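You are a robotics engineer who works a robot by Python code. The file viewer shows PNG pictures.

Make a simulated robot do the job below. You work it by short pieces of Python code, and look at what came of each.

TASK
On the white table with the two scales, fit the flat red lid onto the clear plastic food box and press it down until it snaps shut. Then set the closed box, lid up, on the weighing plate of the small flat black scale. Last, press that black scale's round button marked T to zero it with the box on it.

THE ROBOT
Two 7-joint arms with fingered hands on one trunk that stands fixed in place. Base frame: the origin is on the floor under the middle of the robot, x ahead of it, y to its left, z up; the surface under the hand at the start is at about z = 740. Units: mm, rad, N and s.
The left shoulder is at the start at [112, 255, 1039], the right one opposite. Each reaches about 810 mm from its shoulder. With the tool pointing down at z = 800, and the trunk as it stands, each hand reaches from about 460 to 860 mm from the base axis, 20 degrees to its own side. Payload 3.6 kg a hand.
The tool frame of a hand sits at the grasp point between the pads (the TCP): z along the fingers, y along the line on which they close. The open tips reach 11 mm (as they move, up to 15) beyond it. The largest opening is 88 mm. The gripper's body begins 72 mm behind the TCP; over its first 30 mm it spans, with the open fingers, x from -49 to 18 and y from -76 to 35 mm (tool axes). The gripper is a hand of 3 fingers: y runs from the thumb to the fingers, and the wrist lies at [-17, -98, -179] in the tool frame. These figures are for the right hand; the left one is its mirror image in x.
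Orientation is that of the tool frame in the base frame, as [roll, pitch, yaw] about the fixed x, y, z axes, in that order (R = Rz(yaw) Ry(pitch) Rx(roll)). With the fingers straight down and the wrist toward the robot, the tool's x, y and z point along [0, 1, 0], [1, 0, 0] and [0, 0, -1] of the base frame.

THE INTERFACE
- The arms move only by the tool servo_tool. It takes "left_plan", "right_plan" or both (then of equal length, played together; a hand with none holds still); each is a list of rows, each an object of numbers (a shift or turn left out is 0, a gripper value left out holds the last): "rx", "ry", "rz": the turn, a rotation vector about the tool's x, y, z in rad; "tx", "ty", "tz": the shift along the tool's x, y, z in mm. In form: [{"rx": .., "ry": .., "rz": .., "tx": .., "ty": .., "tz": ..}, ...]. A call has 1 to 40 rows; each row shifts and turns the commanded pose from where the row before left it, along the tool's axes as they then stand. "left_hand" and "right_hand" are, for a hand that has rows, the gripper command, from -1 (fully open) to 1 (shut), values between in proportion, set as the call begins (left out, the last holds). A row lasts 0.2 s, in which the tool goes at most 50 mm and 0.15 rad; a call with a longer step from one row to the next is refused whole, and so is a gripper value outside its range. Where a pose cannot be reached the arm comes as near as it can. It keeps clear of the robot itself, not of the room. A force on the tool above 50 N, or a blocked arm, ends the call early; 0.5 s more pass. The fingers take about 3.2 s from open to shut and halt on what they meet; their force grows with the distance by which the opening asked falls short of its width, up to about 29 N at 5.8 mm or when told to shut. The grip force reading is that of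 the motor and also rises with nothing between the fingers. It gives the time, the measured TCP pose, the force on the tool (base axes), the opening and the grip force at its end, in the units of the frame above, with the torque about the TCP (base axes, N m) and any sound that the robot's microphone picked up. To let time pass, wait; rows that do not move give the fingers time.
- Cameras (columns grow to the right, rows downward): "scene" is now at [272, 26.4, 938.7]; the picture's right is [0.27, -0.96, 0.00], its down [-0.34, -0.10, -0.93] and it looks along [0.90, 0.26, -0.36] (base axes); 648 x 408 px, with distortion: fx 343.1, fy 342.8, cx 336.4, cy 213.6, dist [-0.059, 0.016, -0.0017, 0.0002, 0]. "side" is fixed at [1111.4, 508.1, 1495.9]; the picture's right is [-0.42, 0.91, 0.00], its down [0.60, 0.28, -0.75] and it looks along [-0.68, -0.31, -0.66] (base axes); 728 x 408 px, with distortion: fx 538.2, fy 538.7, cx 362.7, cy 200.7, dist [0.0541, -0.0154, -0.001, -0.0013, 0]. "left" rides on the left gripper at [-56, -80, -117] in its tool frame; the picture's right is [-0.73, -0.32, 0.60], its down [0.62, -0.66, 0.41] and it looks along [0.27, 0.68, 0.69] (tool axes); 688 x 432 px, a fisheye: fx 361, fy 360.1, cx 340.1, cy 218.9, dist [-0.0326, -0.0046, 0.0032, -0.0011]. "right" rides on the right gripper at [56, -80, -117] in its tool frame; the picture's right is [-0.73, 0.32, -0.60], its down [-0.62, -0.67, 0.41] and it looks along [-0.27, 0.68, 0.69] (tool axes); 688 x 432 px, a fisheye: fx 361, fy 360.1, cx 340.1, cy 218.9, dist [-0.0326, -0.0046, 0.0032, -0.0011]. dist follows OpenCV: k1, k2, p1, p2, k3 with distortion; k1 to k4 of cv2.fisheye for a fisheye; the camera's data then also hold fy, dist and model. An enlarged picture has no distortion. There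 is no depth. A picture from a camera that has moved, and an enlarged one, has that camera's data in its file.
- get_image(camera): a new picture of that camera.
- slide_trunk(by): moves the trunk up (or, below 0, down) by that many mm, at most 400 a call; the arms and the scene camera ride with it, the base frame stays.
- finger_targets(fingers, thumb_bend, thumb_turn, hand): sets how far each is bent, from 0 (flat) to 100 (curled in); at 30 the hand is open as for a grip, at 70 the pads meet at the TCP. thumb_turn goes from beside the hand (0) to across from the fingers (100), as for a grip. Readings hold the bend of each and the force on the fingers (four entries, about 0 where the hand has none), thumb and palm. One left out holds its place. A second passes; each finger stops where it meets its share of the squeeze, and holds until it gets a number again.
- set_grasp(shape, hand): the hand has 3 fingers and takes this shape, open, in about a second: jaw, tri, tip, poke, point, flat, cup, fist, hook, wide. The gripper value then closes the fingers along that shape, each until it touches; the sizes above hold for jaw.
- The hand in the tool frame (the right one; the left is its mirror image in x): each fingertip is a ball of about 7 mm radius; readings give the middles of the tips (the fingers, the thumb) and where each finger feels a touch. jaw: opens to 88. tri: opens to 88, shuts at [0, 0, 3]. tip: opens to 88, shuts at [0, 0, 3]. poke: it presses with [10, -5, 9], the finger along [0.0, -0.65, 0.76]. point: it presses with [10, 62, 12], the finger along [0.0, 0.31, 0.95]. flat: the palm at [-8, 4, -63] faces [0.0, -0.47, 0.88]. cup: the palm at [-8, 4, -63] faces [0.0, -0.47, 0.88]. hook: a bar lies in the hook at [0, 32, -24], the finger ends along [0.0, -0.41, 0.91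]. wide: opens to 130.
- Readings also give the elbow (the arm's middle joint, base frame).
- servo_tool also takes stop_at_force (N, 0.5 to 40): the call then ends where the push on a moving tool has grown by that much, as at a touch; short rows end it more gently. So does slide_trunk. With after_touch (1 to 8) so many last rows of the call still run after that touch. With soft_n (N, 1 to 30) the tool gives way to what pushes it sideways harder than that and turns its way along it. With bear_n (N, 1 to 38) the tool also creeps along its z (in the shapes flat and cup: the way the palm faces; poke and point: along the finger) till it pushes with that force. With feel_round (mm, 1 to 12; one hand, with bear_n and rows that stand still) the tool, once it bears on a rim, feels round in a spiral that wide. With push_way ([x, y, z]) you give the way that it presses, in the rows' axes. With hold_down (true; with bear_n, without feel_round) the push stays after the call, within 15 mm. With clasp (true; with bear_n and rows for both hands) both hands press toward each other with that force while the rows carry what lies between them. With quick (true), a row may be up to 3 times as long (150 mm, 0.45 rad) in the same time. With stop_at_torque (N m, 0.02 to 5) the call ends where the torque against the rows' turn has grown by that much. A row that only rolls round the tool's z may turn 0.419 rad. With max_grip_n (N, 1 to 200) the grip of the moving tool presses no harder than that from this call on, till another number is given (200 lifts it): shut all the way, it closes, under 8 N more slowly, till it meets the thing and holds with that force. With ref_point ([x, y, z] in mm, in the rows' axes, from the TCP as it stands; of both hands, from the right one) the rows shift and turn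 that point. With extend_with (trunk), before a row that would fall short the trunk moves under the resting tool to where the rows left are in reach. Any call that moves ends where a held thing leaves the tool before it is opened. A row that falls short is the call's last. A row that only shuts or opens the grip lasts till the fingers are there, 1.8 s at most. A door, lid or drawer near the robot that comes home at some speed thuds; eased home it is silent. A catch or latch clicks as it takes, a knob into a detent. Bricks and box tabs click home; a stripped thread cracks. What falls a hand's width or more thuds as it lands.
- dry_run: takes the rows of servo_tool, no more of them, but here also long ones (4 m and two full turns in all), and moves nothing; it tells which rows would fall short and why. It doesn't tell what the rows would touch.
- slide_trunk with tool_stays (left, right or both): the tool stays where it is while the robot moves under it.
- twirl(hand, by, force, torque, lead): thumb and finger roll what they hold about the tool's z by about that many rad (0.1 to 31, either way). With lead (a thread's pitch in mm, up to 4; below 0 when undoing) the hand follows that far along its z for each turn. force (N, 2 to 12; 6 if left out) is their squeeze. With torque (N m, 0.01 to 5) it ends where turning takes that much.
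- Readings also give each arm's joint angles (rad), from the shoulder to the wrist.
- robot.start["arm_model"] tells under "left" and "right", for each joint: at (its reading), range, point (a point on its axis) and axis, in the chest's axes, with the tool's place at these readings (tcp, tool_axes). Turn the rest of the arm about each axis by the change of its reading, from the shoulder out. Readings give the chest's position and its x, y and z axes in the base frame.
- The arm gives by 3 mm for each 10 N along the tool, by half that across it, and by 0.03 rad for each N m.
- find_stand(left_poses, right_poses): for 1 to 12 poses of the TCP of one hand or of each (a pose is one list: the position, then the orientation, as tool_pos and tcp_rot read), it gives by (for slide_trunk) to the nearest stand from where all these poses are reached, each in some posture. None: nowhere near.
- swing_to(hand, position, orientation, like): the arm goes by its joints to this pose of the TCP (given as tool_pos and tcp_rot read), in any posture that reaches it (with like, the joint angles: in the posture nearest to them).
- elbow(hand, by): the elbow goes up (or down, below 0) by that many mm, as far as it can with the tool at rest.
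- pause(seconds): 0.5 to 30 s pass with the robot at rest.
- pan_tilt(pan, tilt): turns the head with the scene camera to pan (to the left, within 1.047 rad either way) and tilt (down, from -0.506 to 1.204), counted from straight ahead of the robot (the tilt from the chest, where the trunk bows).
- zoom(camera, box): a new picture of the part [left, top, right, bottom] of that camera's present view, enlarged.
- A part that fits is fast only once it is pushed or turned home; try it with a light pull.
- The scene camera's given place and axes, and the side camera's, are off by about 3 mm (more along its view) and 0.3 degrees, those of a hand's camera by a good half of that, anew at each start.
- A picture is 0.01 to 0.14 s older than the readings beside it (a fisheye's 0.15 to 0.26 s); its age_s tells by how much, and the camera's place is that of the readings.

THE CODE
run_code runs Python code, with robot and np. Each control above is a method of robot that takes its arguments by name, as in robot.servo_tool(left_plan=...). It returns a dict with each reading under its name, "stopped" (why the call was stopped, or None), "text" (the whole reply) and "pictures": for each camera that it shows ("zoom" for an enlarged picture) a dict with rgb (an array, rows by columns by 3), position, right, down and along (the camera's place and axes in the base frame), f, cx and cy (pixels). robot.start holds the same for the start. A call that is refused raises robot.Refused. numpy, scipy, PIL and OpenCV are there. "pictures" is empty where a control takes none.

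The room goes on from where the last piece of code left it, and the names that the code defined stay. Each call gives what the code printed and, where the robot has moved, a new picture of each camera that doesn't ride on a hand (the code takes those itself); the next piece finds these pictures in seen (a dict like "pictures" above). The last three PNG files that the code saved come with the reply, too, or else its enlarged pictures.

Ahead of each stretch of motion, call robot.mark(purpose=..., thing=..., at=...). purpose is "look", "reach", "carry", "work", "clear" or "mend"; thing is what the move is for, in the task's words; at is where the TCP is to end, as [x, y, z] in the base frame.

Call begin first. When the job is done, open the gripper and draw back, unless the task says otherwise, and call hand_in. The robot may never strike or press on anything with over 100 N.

Request:
begin()

```text
The code runs in /workdir/runs/start0.
clock: 0.0
left_tool_pos: [432.6, 341.6, 1005.8]
left_tcp_rot: [-3.141, -0.001, 1.568]
left_wrist_force: [-0.3, -0.3, 0.4]
left_wrist_torque: [-0.02, 0.03, -0.01]
left_finger_gap: 87.8
left_grasp_force: 0.0
left_shape: jaw
left_bend: [30.0, 30.0, 97.0]
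left_finger forces: [0.1, 0.0, 0.0, 0.0, 0.1, 0.1]
left_fingertips: [[-9.6, 50.9, 3.1], [9.8, 51.3, 4.1], [0.3, -51.3, 1.1]]
left_joint angles: [1.138, 1.107, -0.096, 2.368, 1.361, -2.005, 0.827]
left_elbow: [242.2, 534.8, 972.3]
right_tool_pos: [464.8, 19.2, 974.2]
right_tcp_rot: [-3.141, 0.0, 1.571]
right_wrist_force: [0.1, 0.6, 0.2]
right_wrist_torque: [-0.01, -0.04, 0.0]
right_finger_gap: 87.5
right_grasp_force: 0.0
right_shape: jaw
right_bend: [30.0, 30.0, 97.0]
right_finger forces: [0.0, 0.1, 0.0, 0.1, 0.0, 0.1]
right_fingertips: [[9.9, 51.3, 3.4], [-9.6, 51.1, 3.2], [-0.1, -51.2, 0.9]]
right_joint angles: [1.958, 0.157, -1.309, 1.986, -1.979, 1.911, -1.449]
right_elbow: [420.0, -278.9, 1089.7]
trunk travel left (down, up): [-185.0, 572.0]
chest position: [96.8, 0.8, 1043.4]
chest axes: [[0.9698, -0.0005, -0.2439], [0.0002, 1.0, -0.0011], [0.2439, 0.001, 0.9698]]
head pan, tilt: [0.278, 0.36]
at 0 s; pictures: scene, side
```

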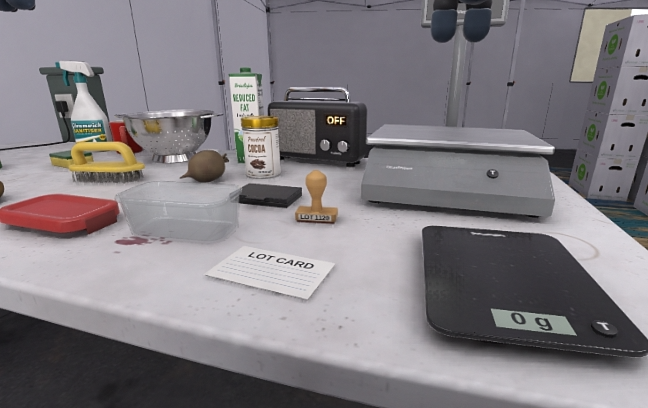

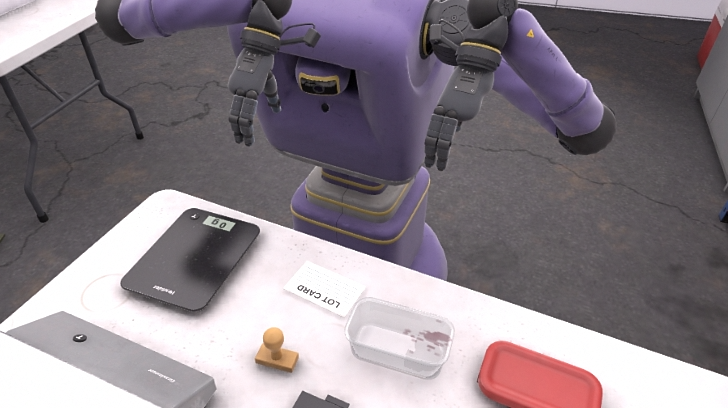

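```python
print(robot.start.keys())
for k,v in robot.start['pictures'].items():
    print(k, {a:b for a,b in v.items() if a!='rgb'})
print(robot.start['arm_model'])
from PIL import Image
z1=robot.zoom(camera='side',box=[320,270,620,408])
z2=robot.zoom(camera='scene',box=[0,150,260,280])
print(z1['text'])
print({a:b for a,b in z1['pictures']['zoom'].items() if a!='rgb'}, z1['pictures']['zoom']['rgb'].shape)
```

```text
dict_keys(['stopped', 'text', 'clock', 'left_tool_pos', 'left_tcp_rot', 'left_wrist_force', 'left_wrist_torque', 'left_finger_gap', 'left_grasp_force', 'left_shape', 'left_bend', 'left_finger forces', 'left_fingertips', 'left_joint angles', 'left_elbow', 'right_tool_pos', 'right_tcp_rot', 'right_wrist_force', 'right_wrist_torque', 'right_finger_gap', 'right_grasp_force', 'right_shape', 'right_bend', 'right_finger forces', 'right_fingertips', 'right_joint angles', 'right_elbow', 'trunk travel left (down, up)', 'chest position', 'chest axes', 'head pan, tilt', 'pictures', 'arm_model'])
scene {'position': array([272. ,  26.4, 938.7]), 'right': array([ 0.2732, -0.962 ,  0.    ]), 'down': array([-0.3419, -0.0971, -0.9347]), 'along': array([ 0.8992,  0.2554, -0.3554]), 'f': 343.1, 'cx': 336.4, 'cy': 213.6, 'fy': 342.8, 'dist': array([-0.059 ,  0.016 , -0.0017,  0.0002,  0.    ]), 'model': 'radial', 'age_s': 0.047}
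right {'position': array([ 386.1,   77. , 1090.4]), 'right': array([ 0.3205, -0.7344,  0.5984]), 'down': array([-0.6663, -0.6237, -0.4085]), 'along': array([ 0.6732, -0.2678, -0.6892]), 'f': 361.0, 'cx': 340.1, 'cy': 218.9, 'fy': 360.1, 'dist': array([-0.0326, -0.0046,  0.0032, -0.0011]), 'model': 'fisheye', 'age_s': 0.236}
left {'position': array([ 351.4,  285.3, 1123. ]), 'right': array([-0.3196, -0.7336, -0.5997]), 'down': array([-0.6637,  0.6251, -0.411 ]), 'along': array([ 0.6763,  0.2666, -0.6867]), 'f': 361.0, 'cx': 340.1, 'cy': 218.9, 'fy': 360.1, 'dist': array([-0.0326, -0.0046,  0.0032, -0.0011]), 'model': 'fisheye', 'age_s': 0.173}
side {'position': array([1111.4,  508.1, 1495.9]), 'right': array([-0.4178,  0.9086,  0.    ]), 'down': array([ 0.6039,  0.2777, -0.7471]), 'along': array([-0.6788, -0.3121, -0.6647]), 'f': 538.2, 'cx': 362.7, 'cy': 200.7, 'fy': 538.7, 'dist': array([ 0.0541, -0.0154, -0.001 , -0.0013,  0.    ]), 'model': 'radial', 'age_s': 0.064}
{'left': {'at': [1.13743, 1.10724, -0.09529, 2.36789, 1.36066, -2.00608, 0.82798], 'range': [[-1.15192, 2.96706], [-0.40143, 2.56563], [-2.56563, 2.56563], [0.03491, 2.51327], [-2.86234, 2.86234], [-2.00713, 2.00713], [-3.00197, 3.00197]], 'point': [[15.6, 185.4, 0.4], [15.6, 253.4, 0.5], [53.6, 337.2, -16.9], [156.7, 531.4, -31.9], [180.1, 486.9, 50.6], [190.5, 355.6, 195.6], [233.5, 355.7, 161.2]], 'axis': [[0.0003, -1.0, -0.0011], [0.4163, -0.0009, 0.9092], [-0.4063, -0.8948, 0.1852], [0.7701, -0.4444, -0.4577], [-0.053, 0.6704, -0.7401], [-0.4611, -0.6739, -0.5773], [-0.7808, -0.001, 0.6248]], 'slides': [False, False, False, False, False, False, False], 'tcp': [329.6, 339.2, 46.4], 'tool_axes': [[0.0013, 1.0, 0.0033], [0.9689, -0.002, 0.2475], [0.2475, 0.0029, -0.9689]]}, 'right': {'at': [1.95791, 0.15708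, -1.30917, 1.98688, -1.97851, 1.91044, -1.4488], 'range': [[-1.15192, 2.96706], [-0.40143, 2.56563], [-2.56563, 2.56563], [0.03491, 2.51327], [-2.86234, 2.86234], [-2.00713, 2.00713], [-3.00197, 3.00197]], 'point': [[15.7, -187.7, 0.0], [15.8, -255.8, -0.1], [101.2, -270.4, 35.1], [301.9, -276.8, 126.0], [296.1, -183.5, 150.6], [231.2, -0.3, 174.2], [274.1, -0.2, 139.8]], 'axis': [[0.0003, -1.0, -0.0011], [0.3812, 0.0011, -0.9245], [0.9132, -0.1565, 0.3763], [-0.4055, -0.2566, 0.8773], [-0.3317, 0.9357, 0.1203], [-0.6212, -0.1207, -0.7743], [0.7799, 0.0009, -0.6259]], 'slides': [False, False, False, False, False, False, False], 'tcp': [370.0, 16.7, 24.9], 'tool_axes': [[0.0, 1.0, 0.0014], [0.9692, -0.0003, 0.2462], [0.2462, 0.0014, -0.9692]]}}
2.45 times; it has an f, cx and cy of its own
{'position': array([1111.4,  508.1, 1495.9]), 'right': array([-0.4178,  0.9086,  0.    ]), 'down': array([ 0.6039,  0.2777, -0.7471]), 'along': array([-0.6788, -0.3121, -0.6647]), 'f': 1317.4, 'cx': 104.2, 'cy': -97.4, 'age_s': 0.064} (409, 728, 3)
at 0 s; pictures: 002_zoom.png, 003_zoom.png
```

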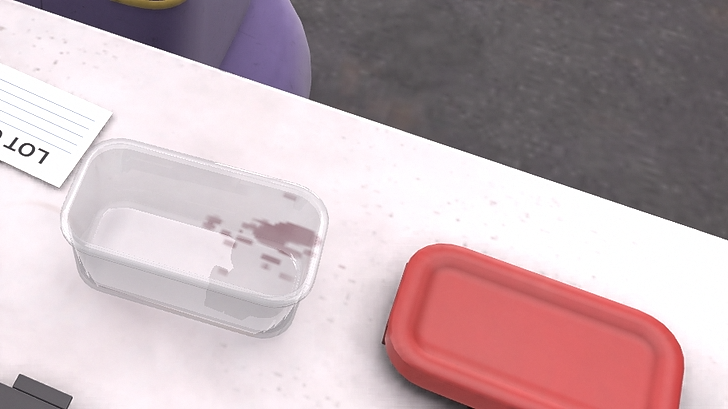

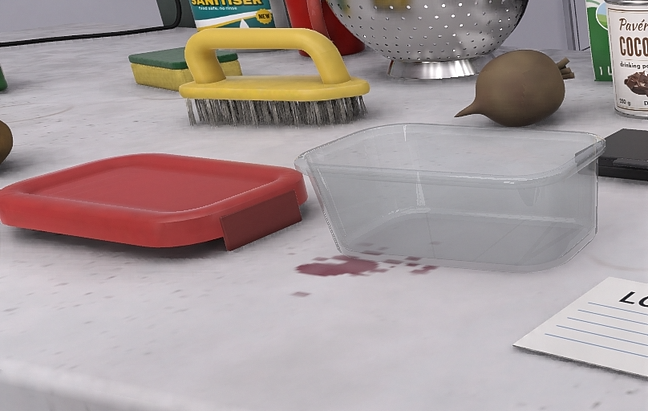

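```python
import cv2
def sv(p,name,s=1):
    im=Image.fromarray(p['rgb'] if isinstance(p,dict) else p)
    if s!=1: im=im.resize((int(im.width*s),int(im.height*s)),Image.LANCZOS)
    im.save(name)
P0=robot.start['pictures']
sv(P0['left'],'l.png',2);sv(P0['right'],'r.png',2);sv(P0['scene'],'s.png',2)
```

```text
at 0 s; pictures: l.png, r.png, s.png
```

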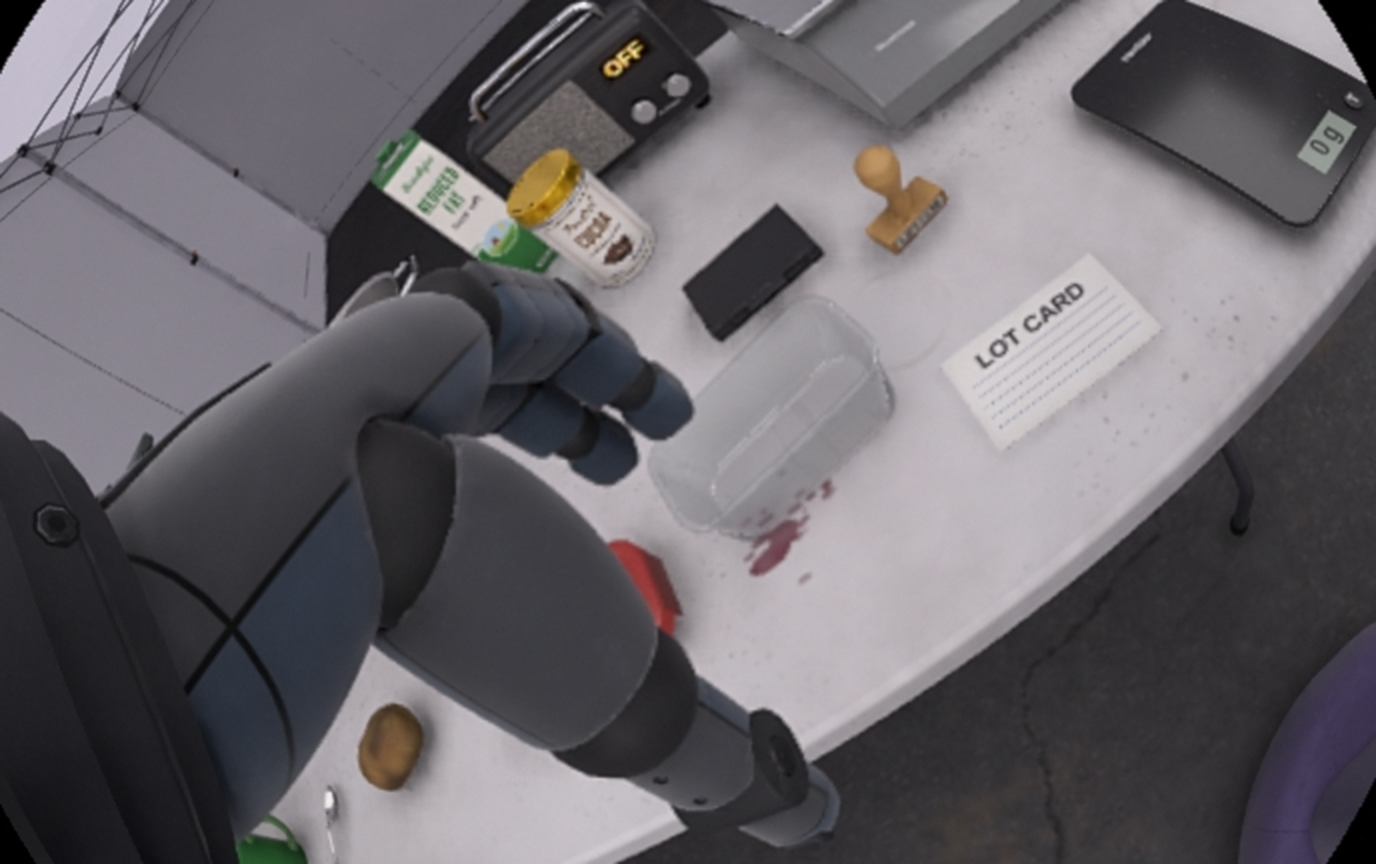

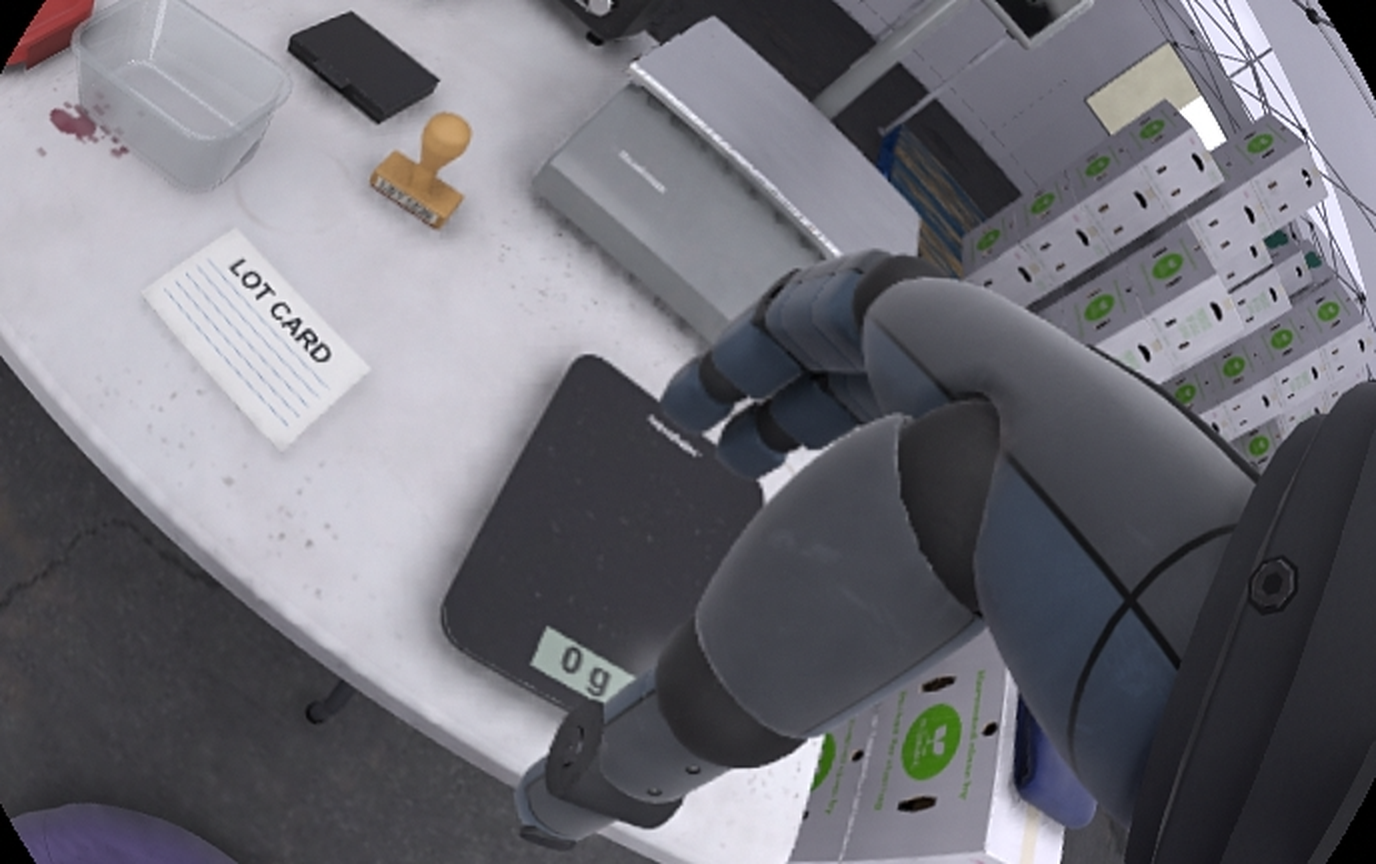

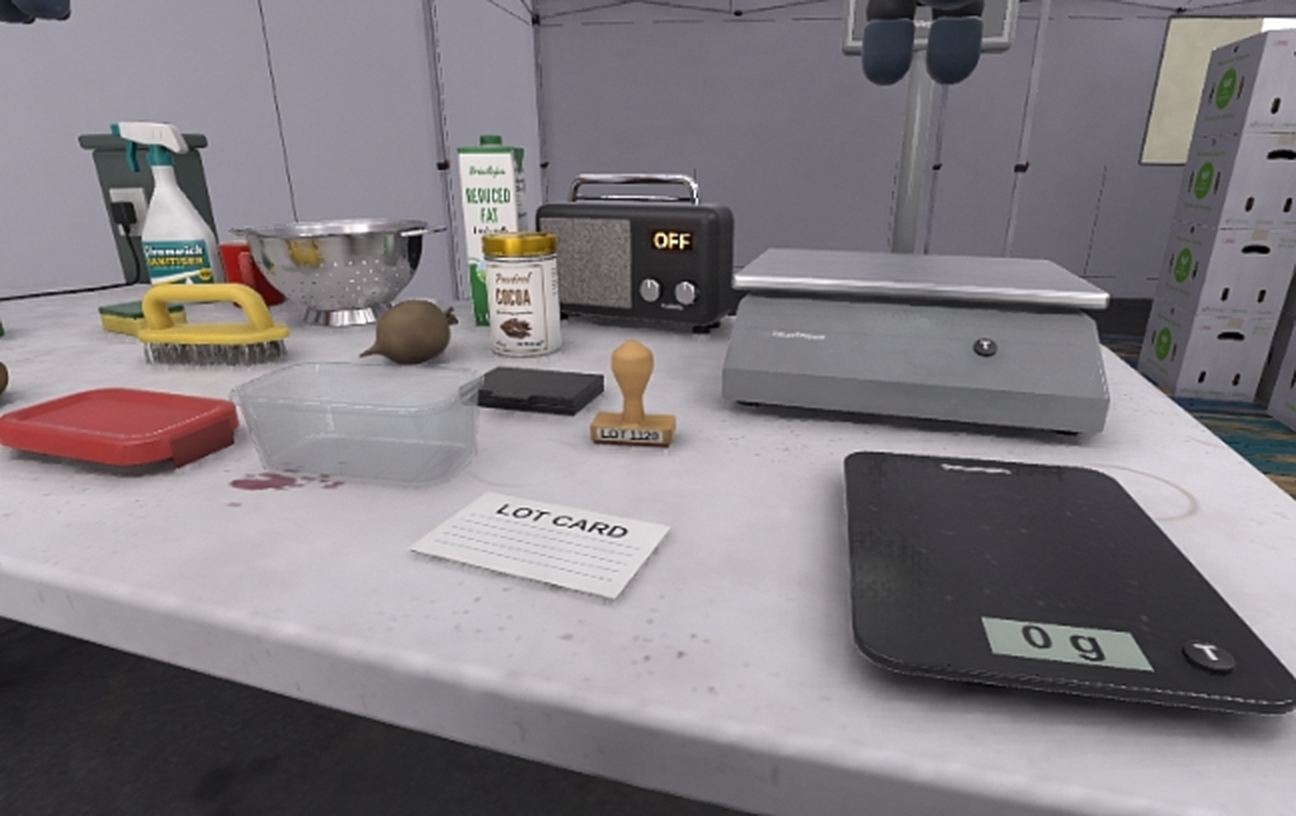

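```python
from scipy.spatial.transform import Rotation as Rot
from scipy.optimize import least_squares
def camK(p): return np.array([[p['f'],0,p['cx']],[0,p.get('fy',p['f']),p['cy']],[0,0,1.]])
def camR(p): return np.array([p['right'],p['down'],p['along']],float)
def proj(p,X):
    X=np.atleast_2d(np.array(X,float)); c=(X-p['position'])@camR(p).T
    m=p.get('model')
    if m=='fisheye':
        return cv2.fisheye.projectPoints(c.reshape(-1,1,3),np.zeros(3),np.zeros(3),camK(p),np.array(p['dist'],float))[0].reshape(-1,2)
    d=np.array(p['dist'],float) if m else np.zeros(5)
    return cv2.projectPoints(c.reshape(-1,1,3),np.zeros(3),np.zeros(3),camK(p),d)[0].reshape(-1,2)
def ray(p,uv):
    uv=np.array(uv,float).reshape(-1,1,2); m=p.get('model')
    if m=='fisheye': n=cv2.fisheye.undistortPoints(uv,camK(p),np.array(p['dist'],float))
    else: n=cv2.undistortPoints(uv,camK(p),np.array(p['dist'],float) if m else np.zeros(5))
    n=n.reshape(-1,2); d=np.c_[n,np.ones(len(n))]@camR(p)
    return d/np.linalg.norm(d,axis=1)[:,None]
def onz(p,uv,z):
    d=ray(p,uv); t=(z-p['position'][2])/d[:,2]
    return (p['position']+d*t[:,None])
def tri(*obs):
    A=np.zeros((3,3));b=np.zeros(3);L=[]
    for p,uv in obs:
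        d=ray(p,uv)[0];M=np.eye(3)-np.outer(d,d);A+=M;b+=M@p['position'];L.append((M,p['position']))
    X=np.linalg.solve(A,b)
    return X.round(1),[round(float(np.linalg.norm(M@(X-o))),1) for M,o in L]
np.set_printoptions(precision=2,suppress=True,linewidth=150)
def Z(cam,box): return robot.zoom(camera=cam,box=box)['pictures']['zoom']
zsb=Z('side',[330,285,470,390]); zsl=Z('side',[465,320,615,408]); zcb=Z('scene',[110,165,250,253]); zcl=Z('scene',[0,170,130,252])
sv(zsb,'a.png',2);sv(zsl,'b.png',2);sv(zcb,'c.png',2)
print([z['rgb'].shape for z in (zsb,zsl,zcb,zcl)])
```

```text
[(409, 728, 3), (409, 728, 3), (411, 648, 3), (411, 648, 3)]
at 0 s; pictures: a.png, b.png, c.png
```

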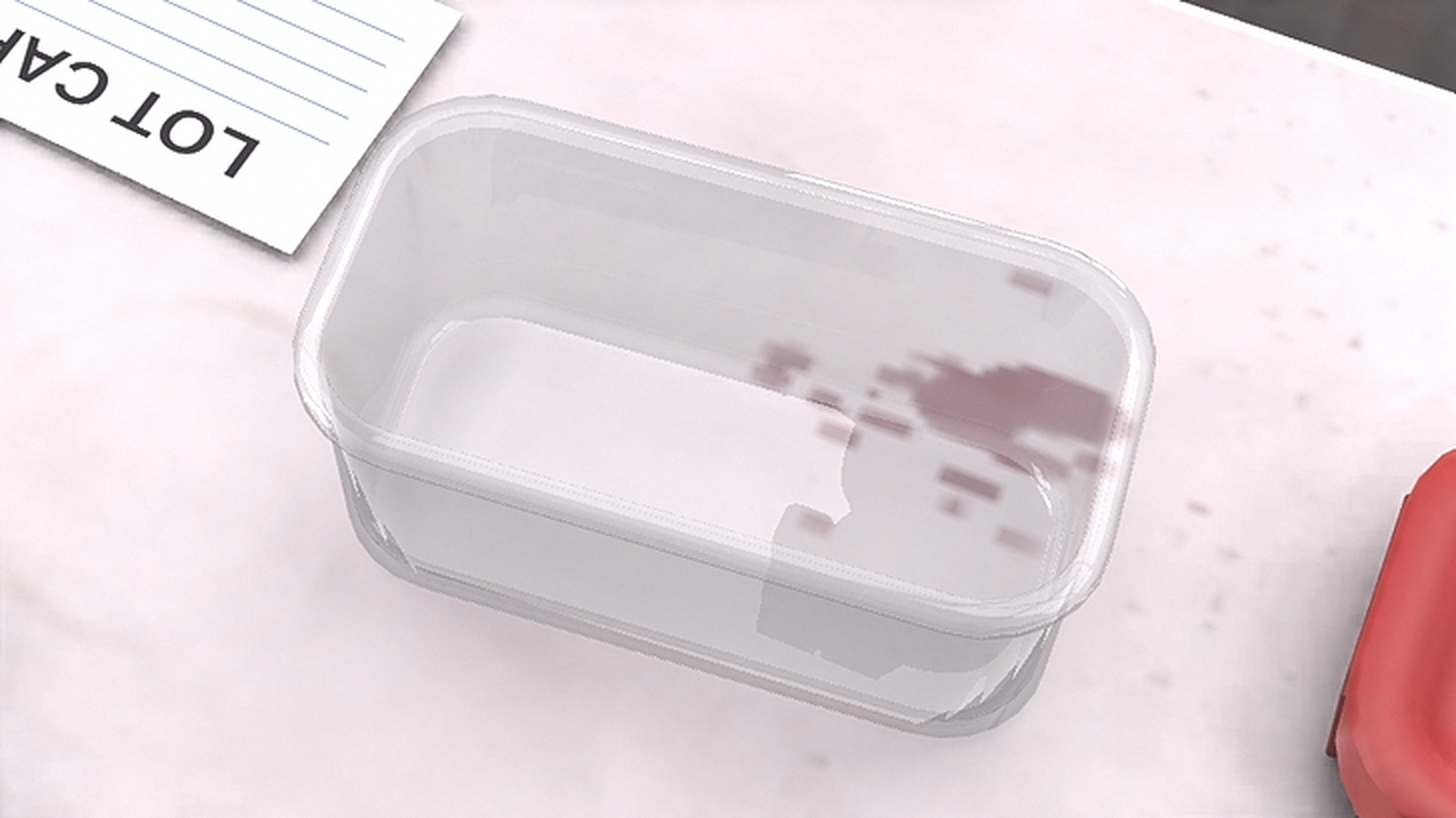

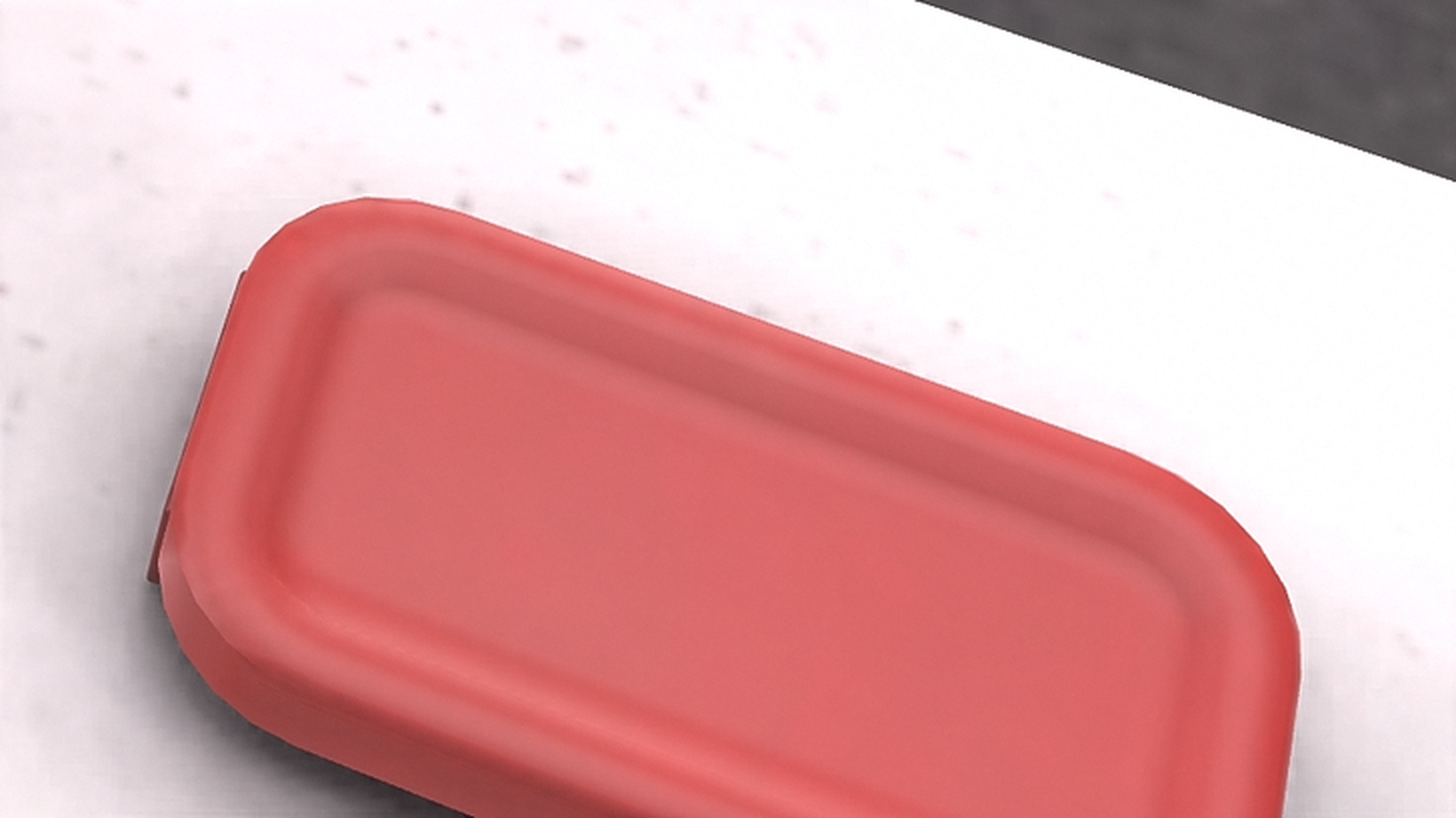

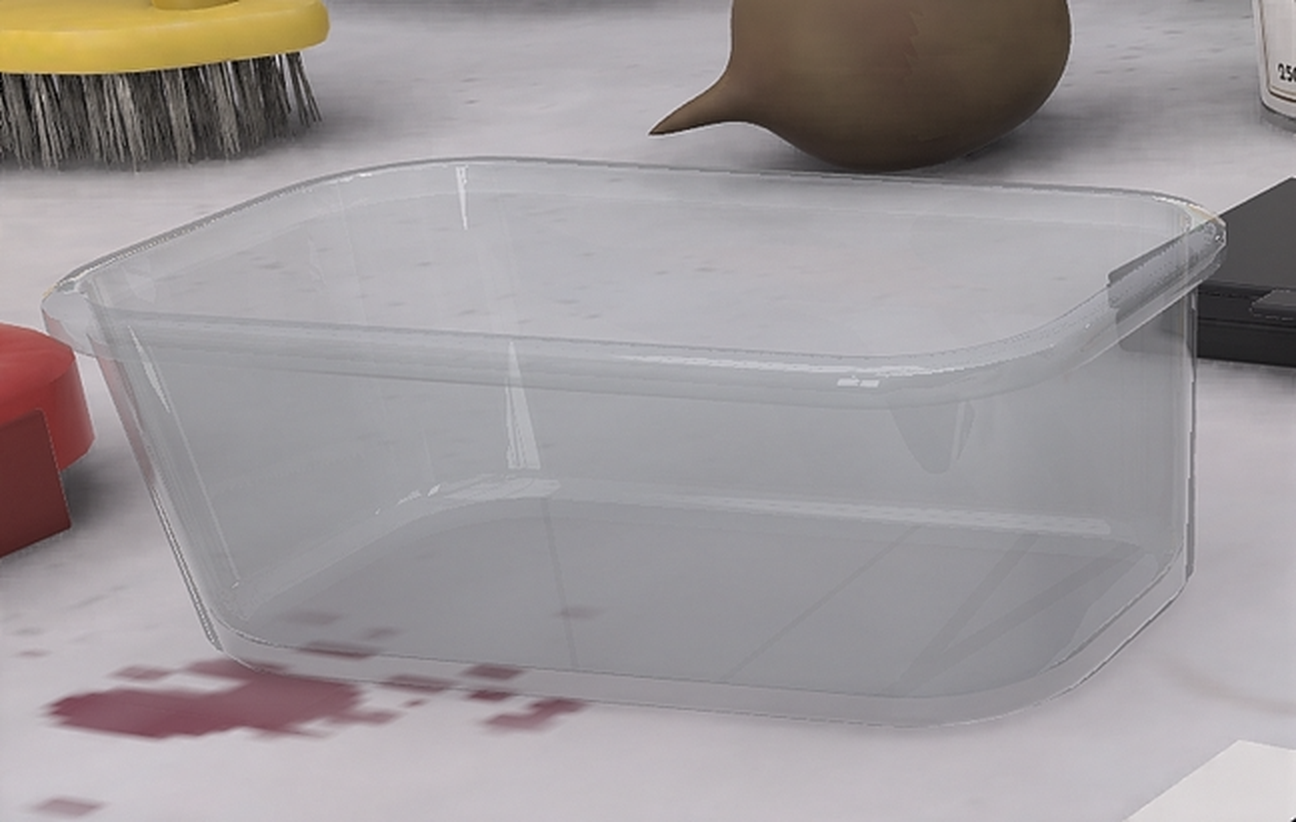

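```python
zcc=Z('scene',[198,232,340,312]); zsc=Z('side',[270,250,390,325])
sv(zcl,'a.png',2);sv(zcc,'b.png',2);sv(zsc,'c.png',2)
```

```text
at 0 s; pictures: a.png, b.png, c.png
```

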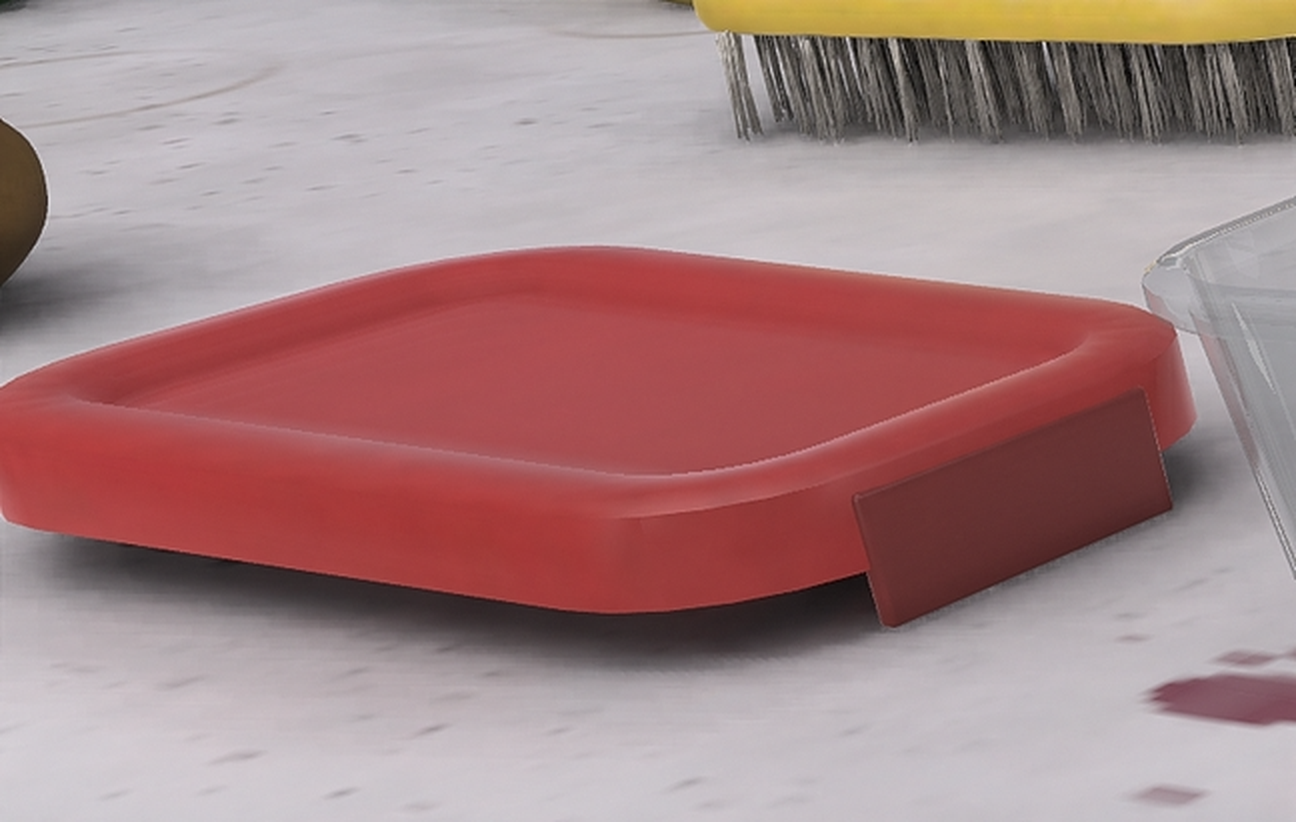

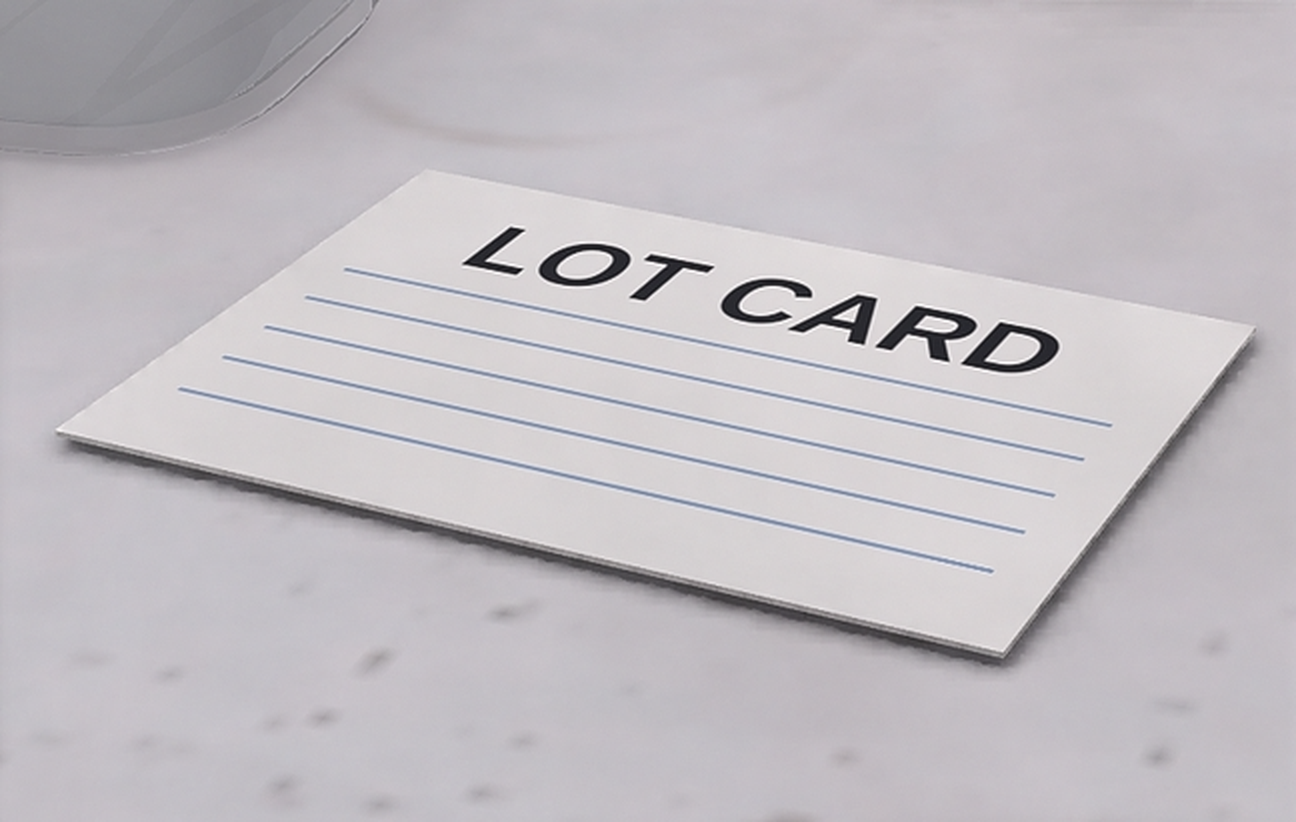

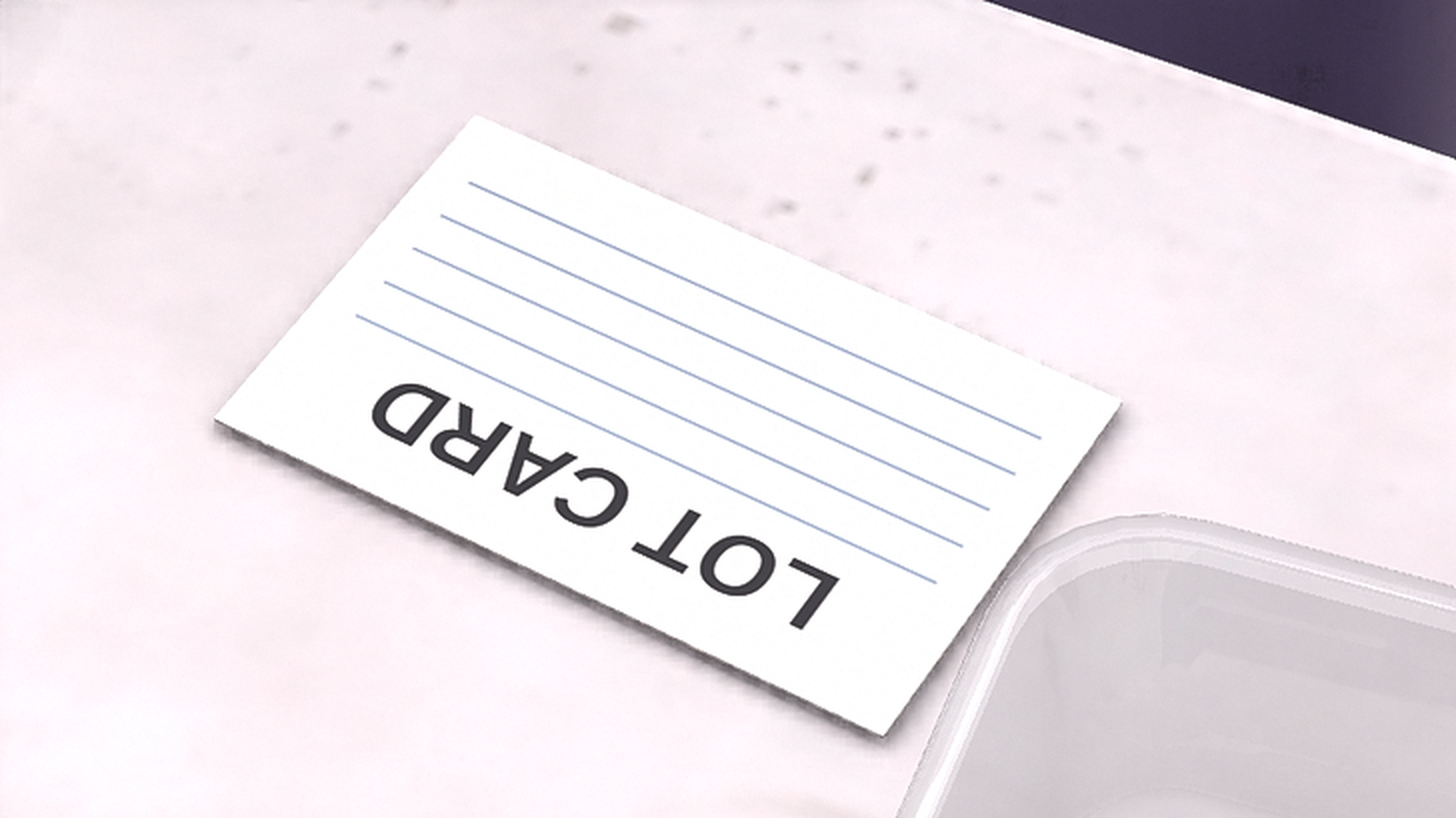

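```python
zlb=Z('left',[295,140,465,320]); zlc=Z('left',[460,120,590,230]); zrc=Z('right',[60,108,195,232]); zrb=Z('right',[0,0,165,105])
sv(zlb,'a.png',2);sv(zlc,'b.png',2);sv(zrc,'c.png',2)
```

```text
at 0 s; pictures: a.png, b.png, c.png
```

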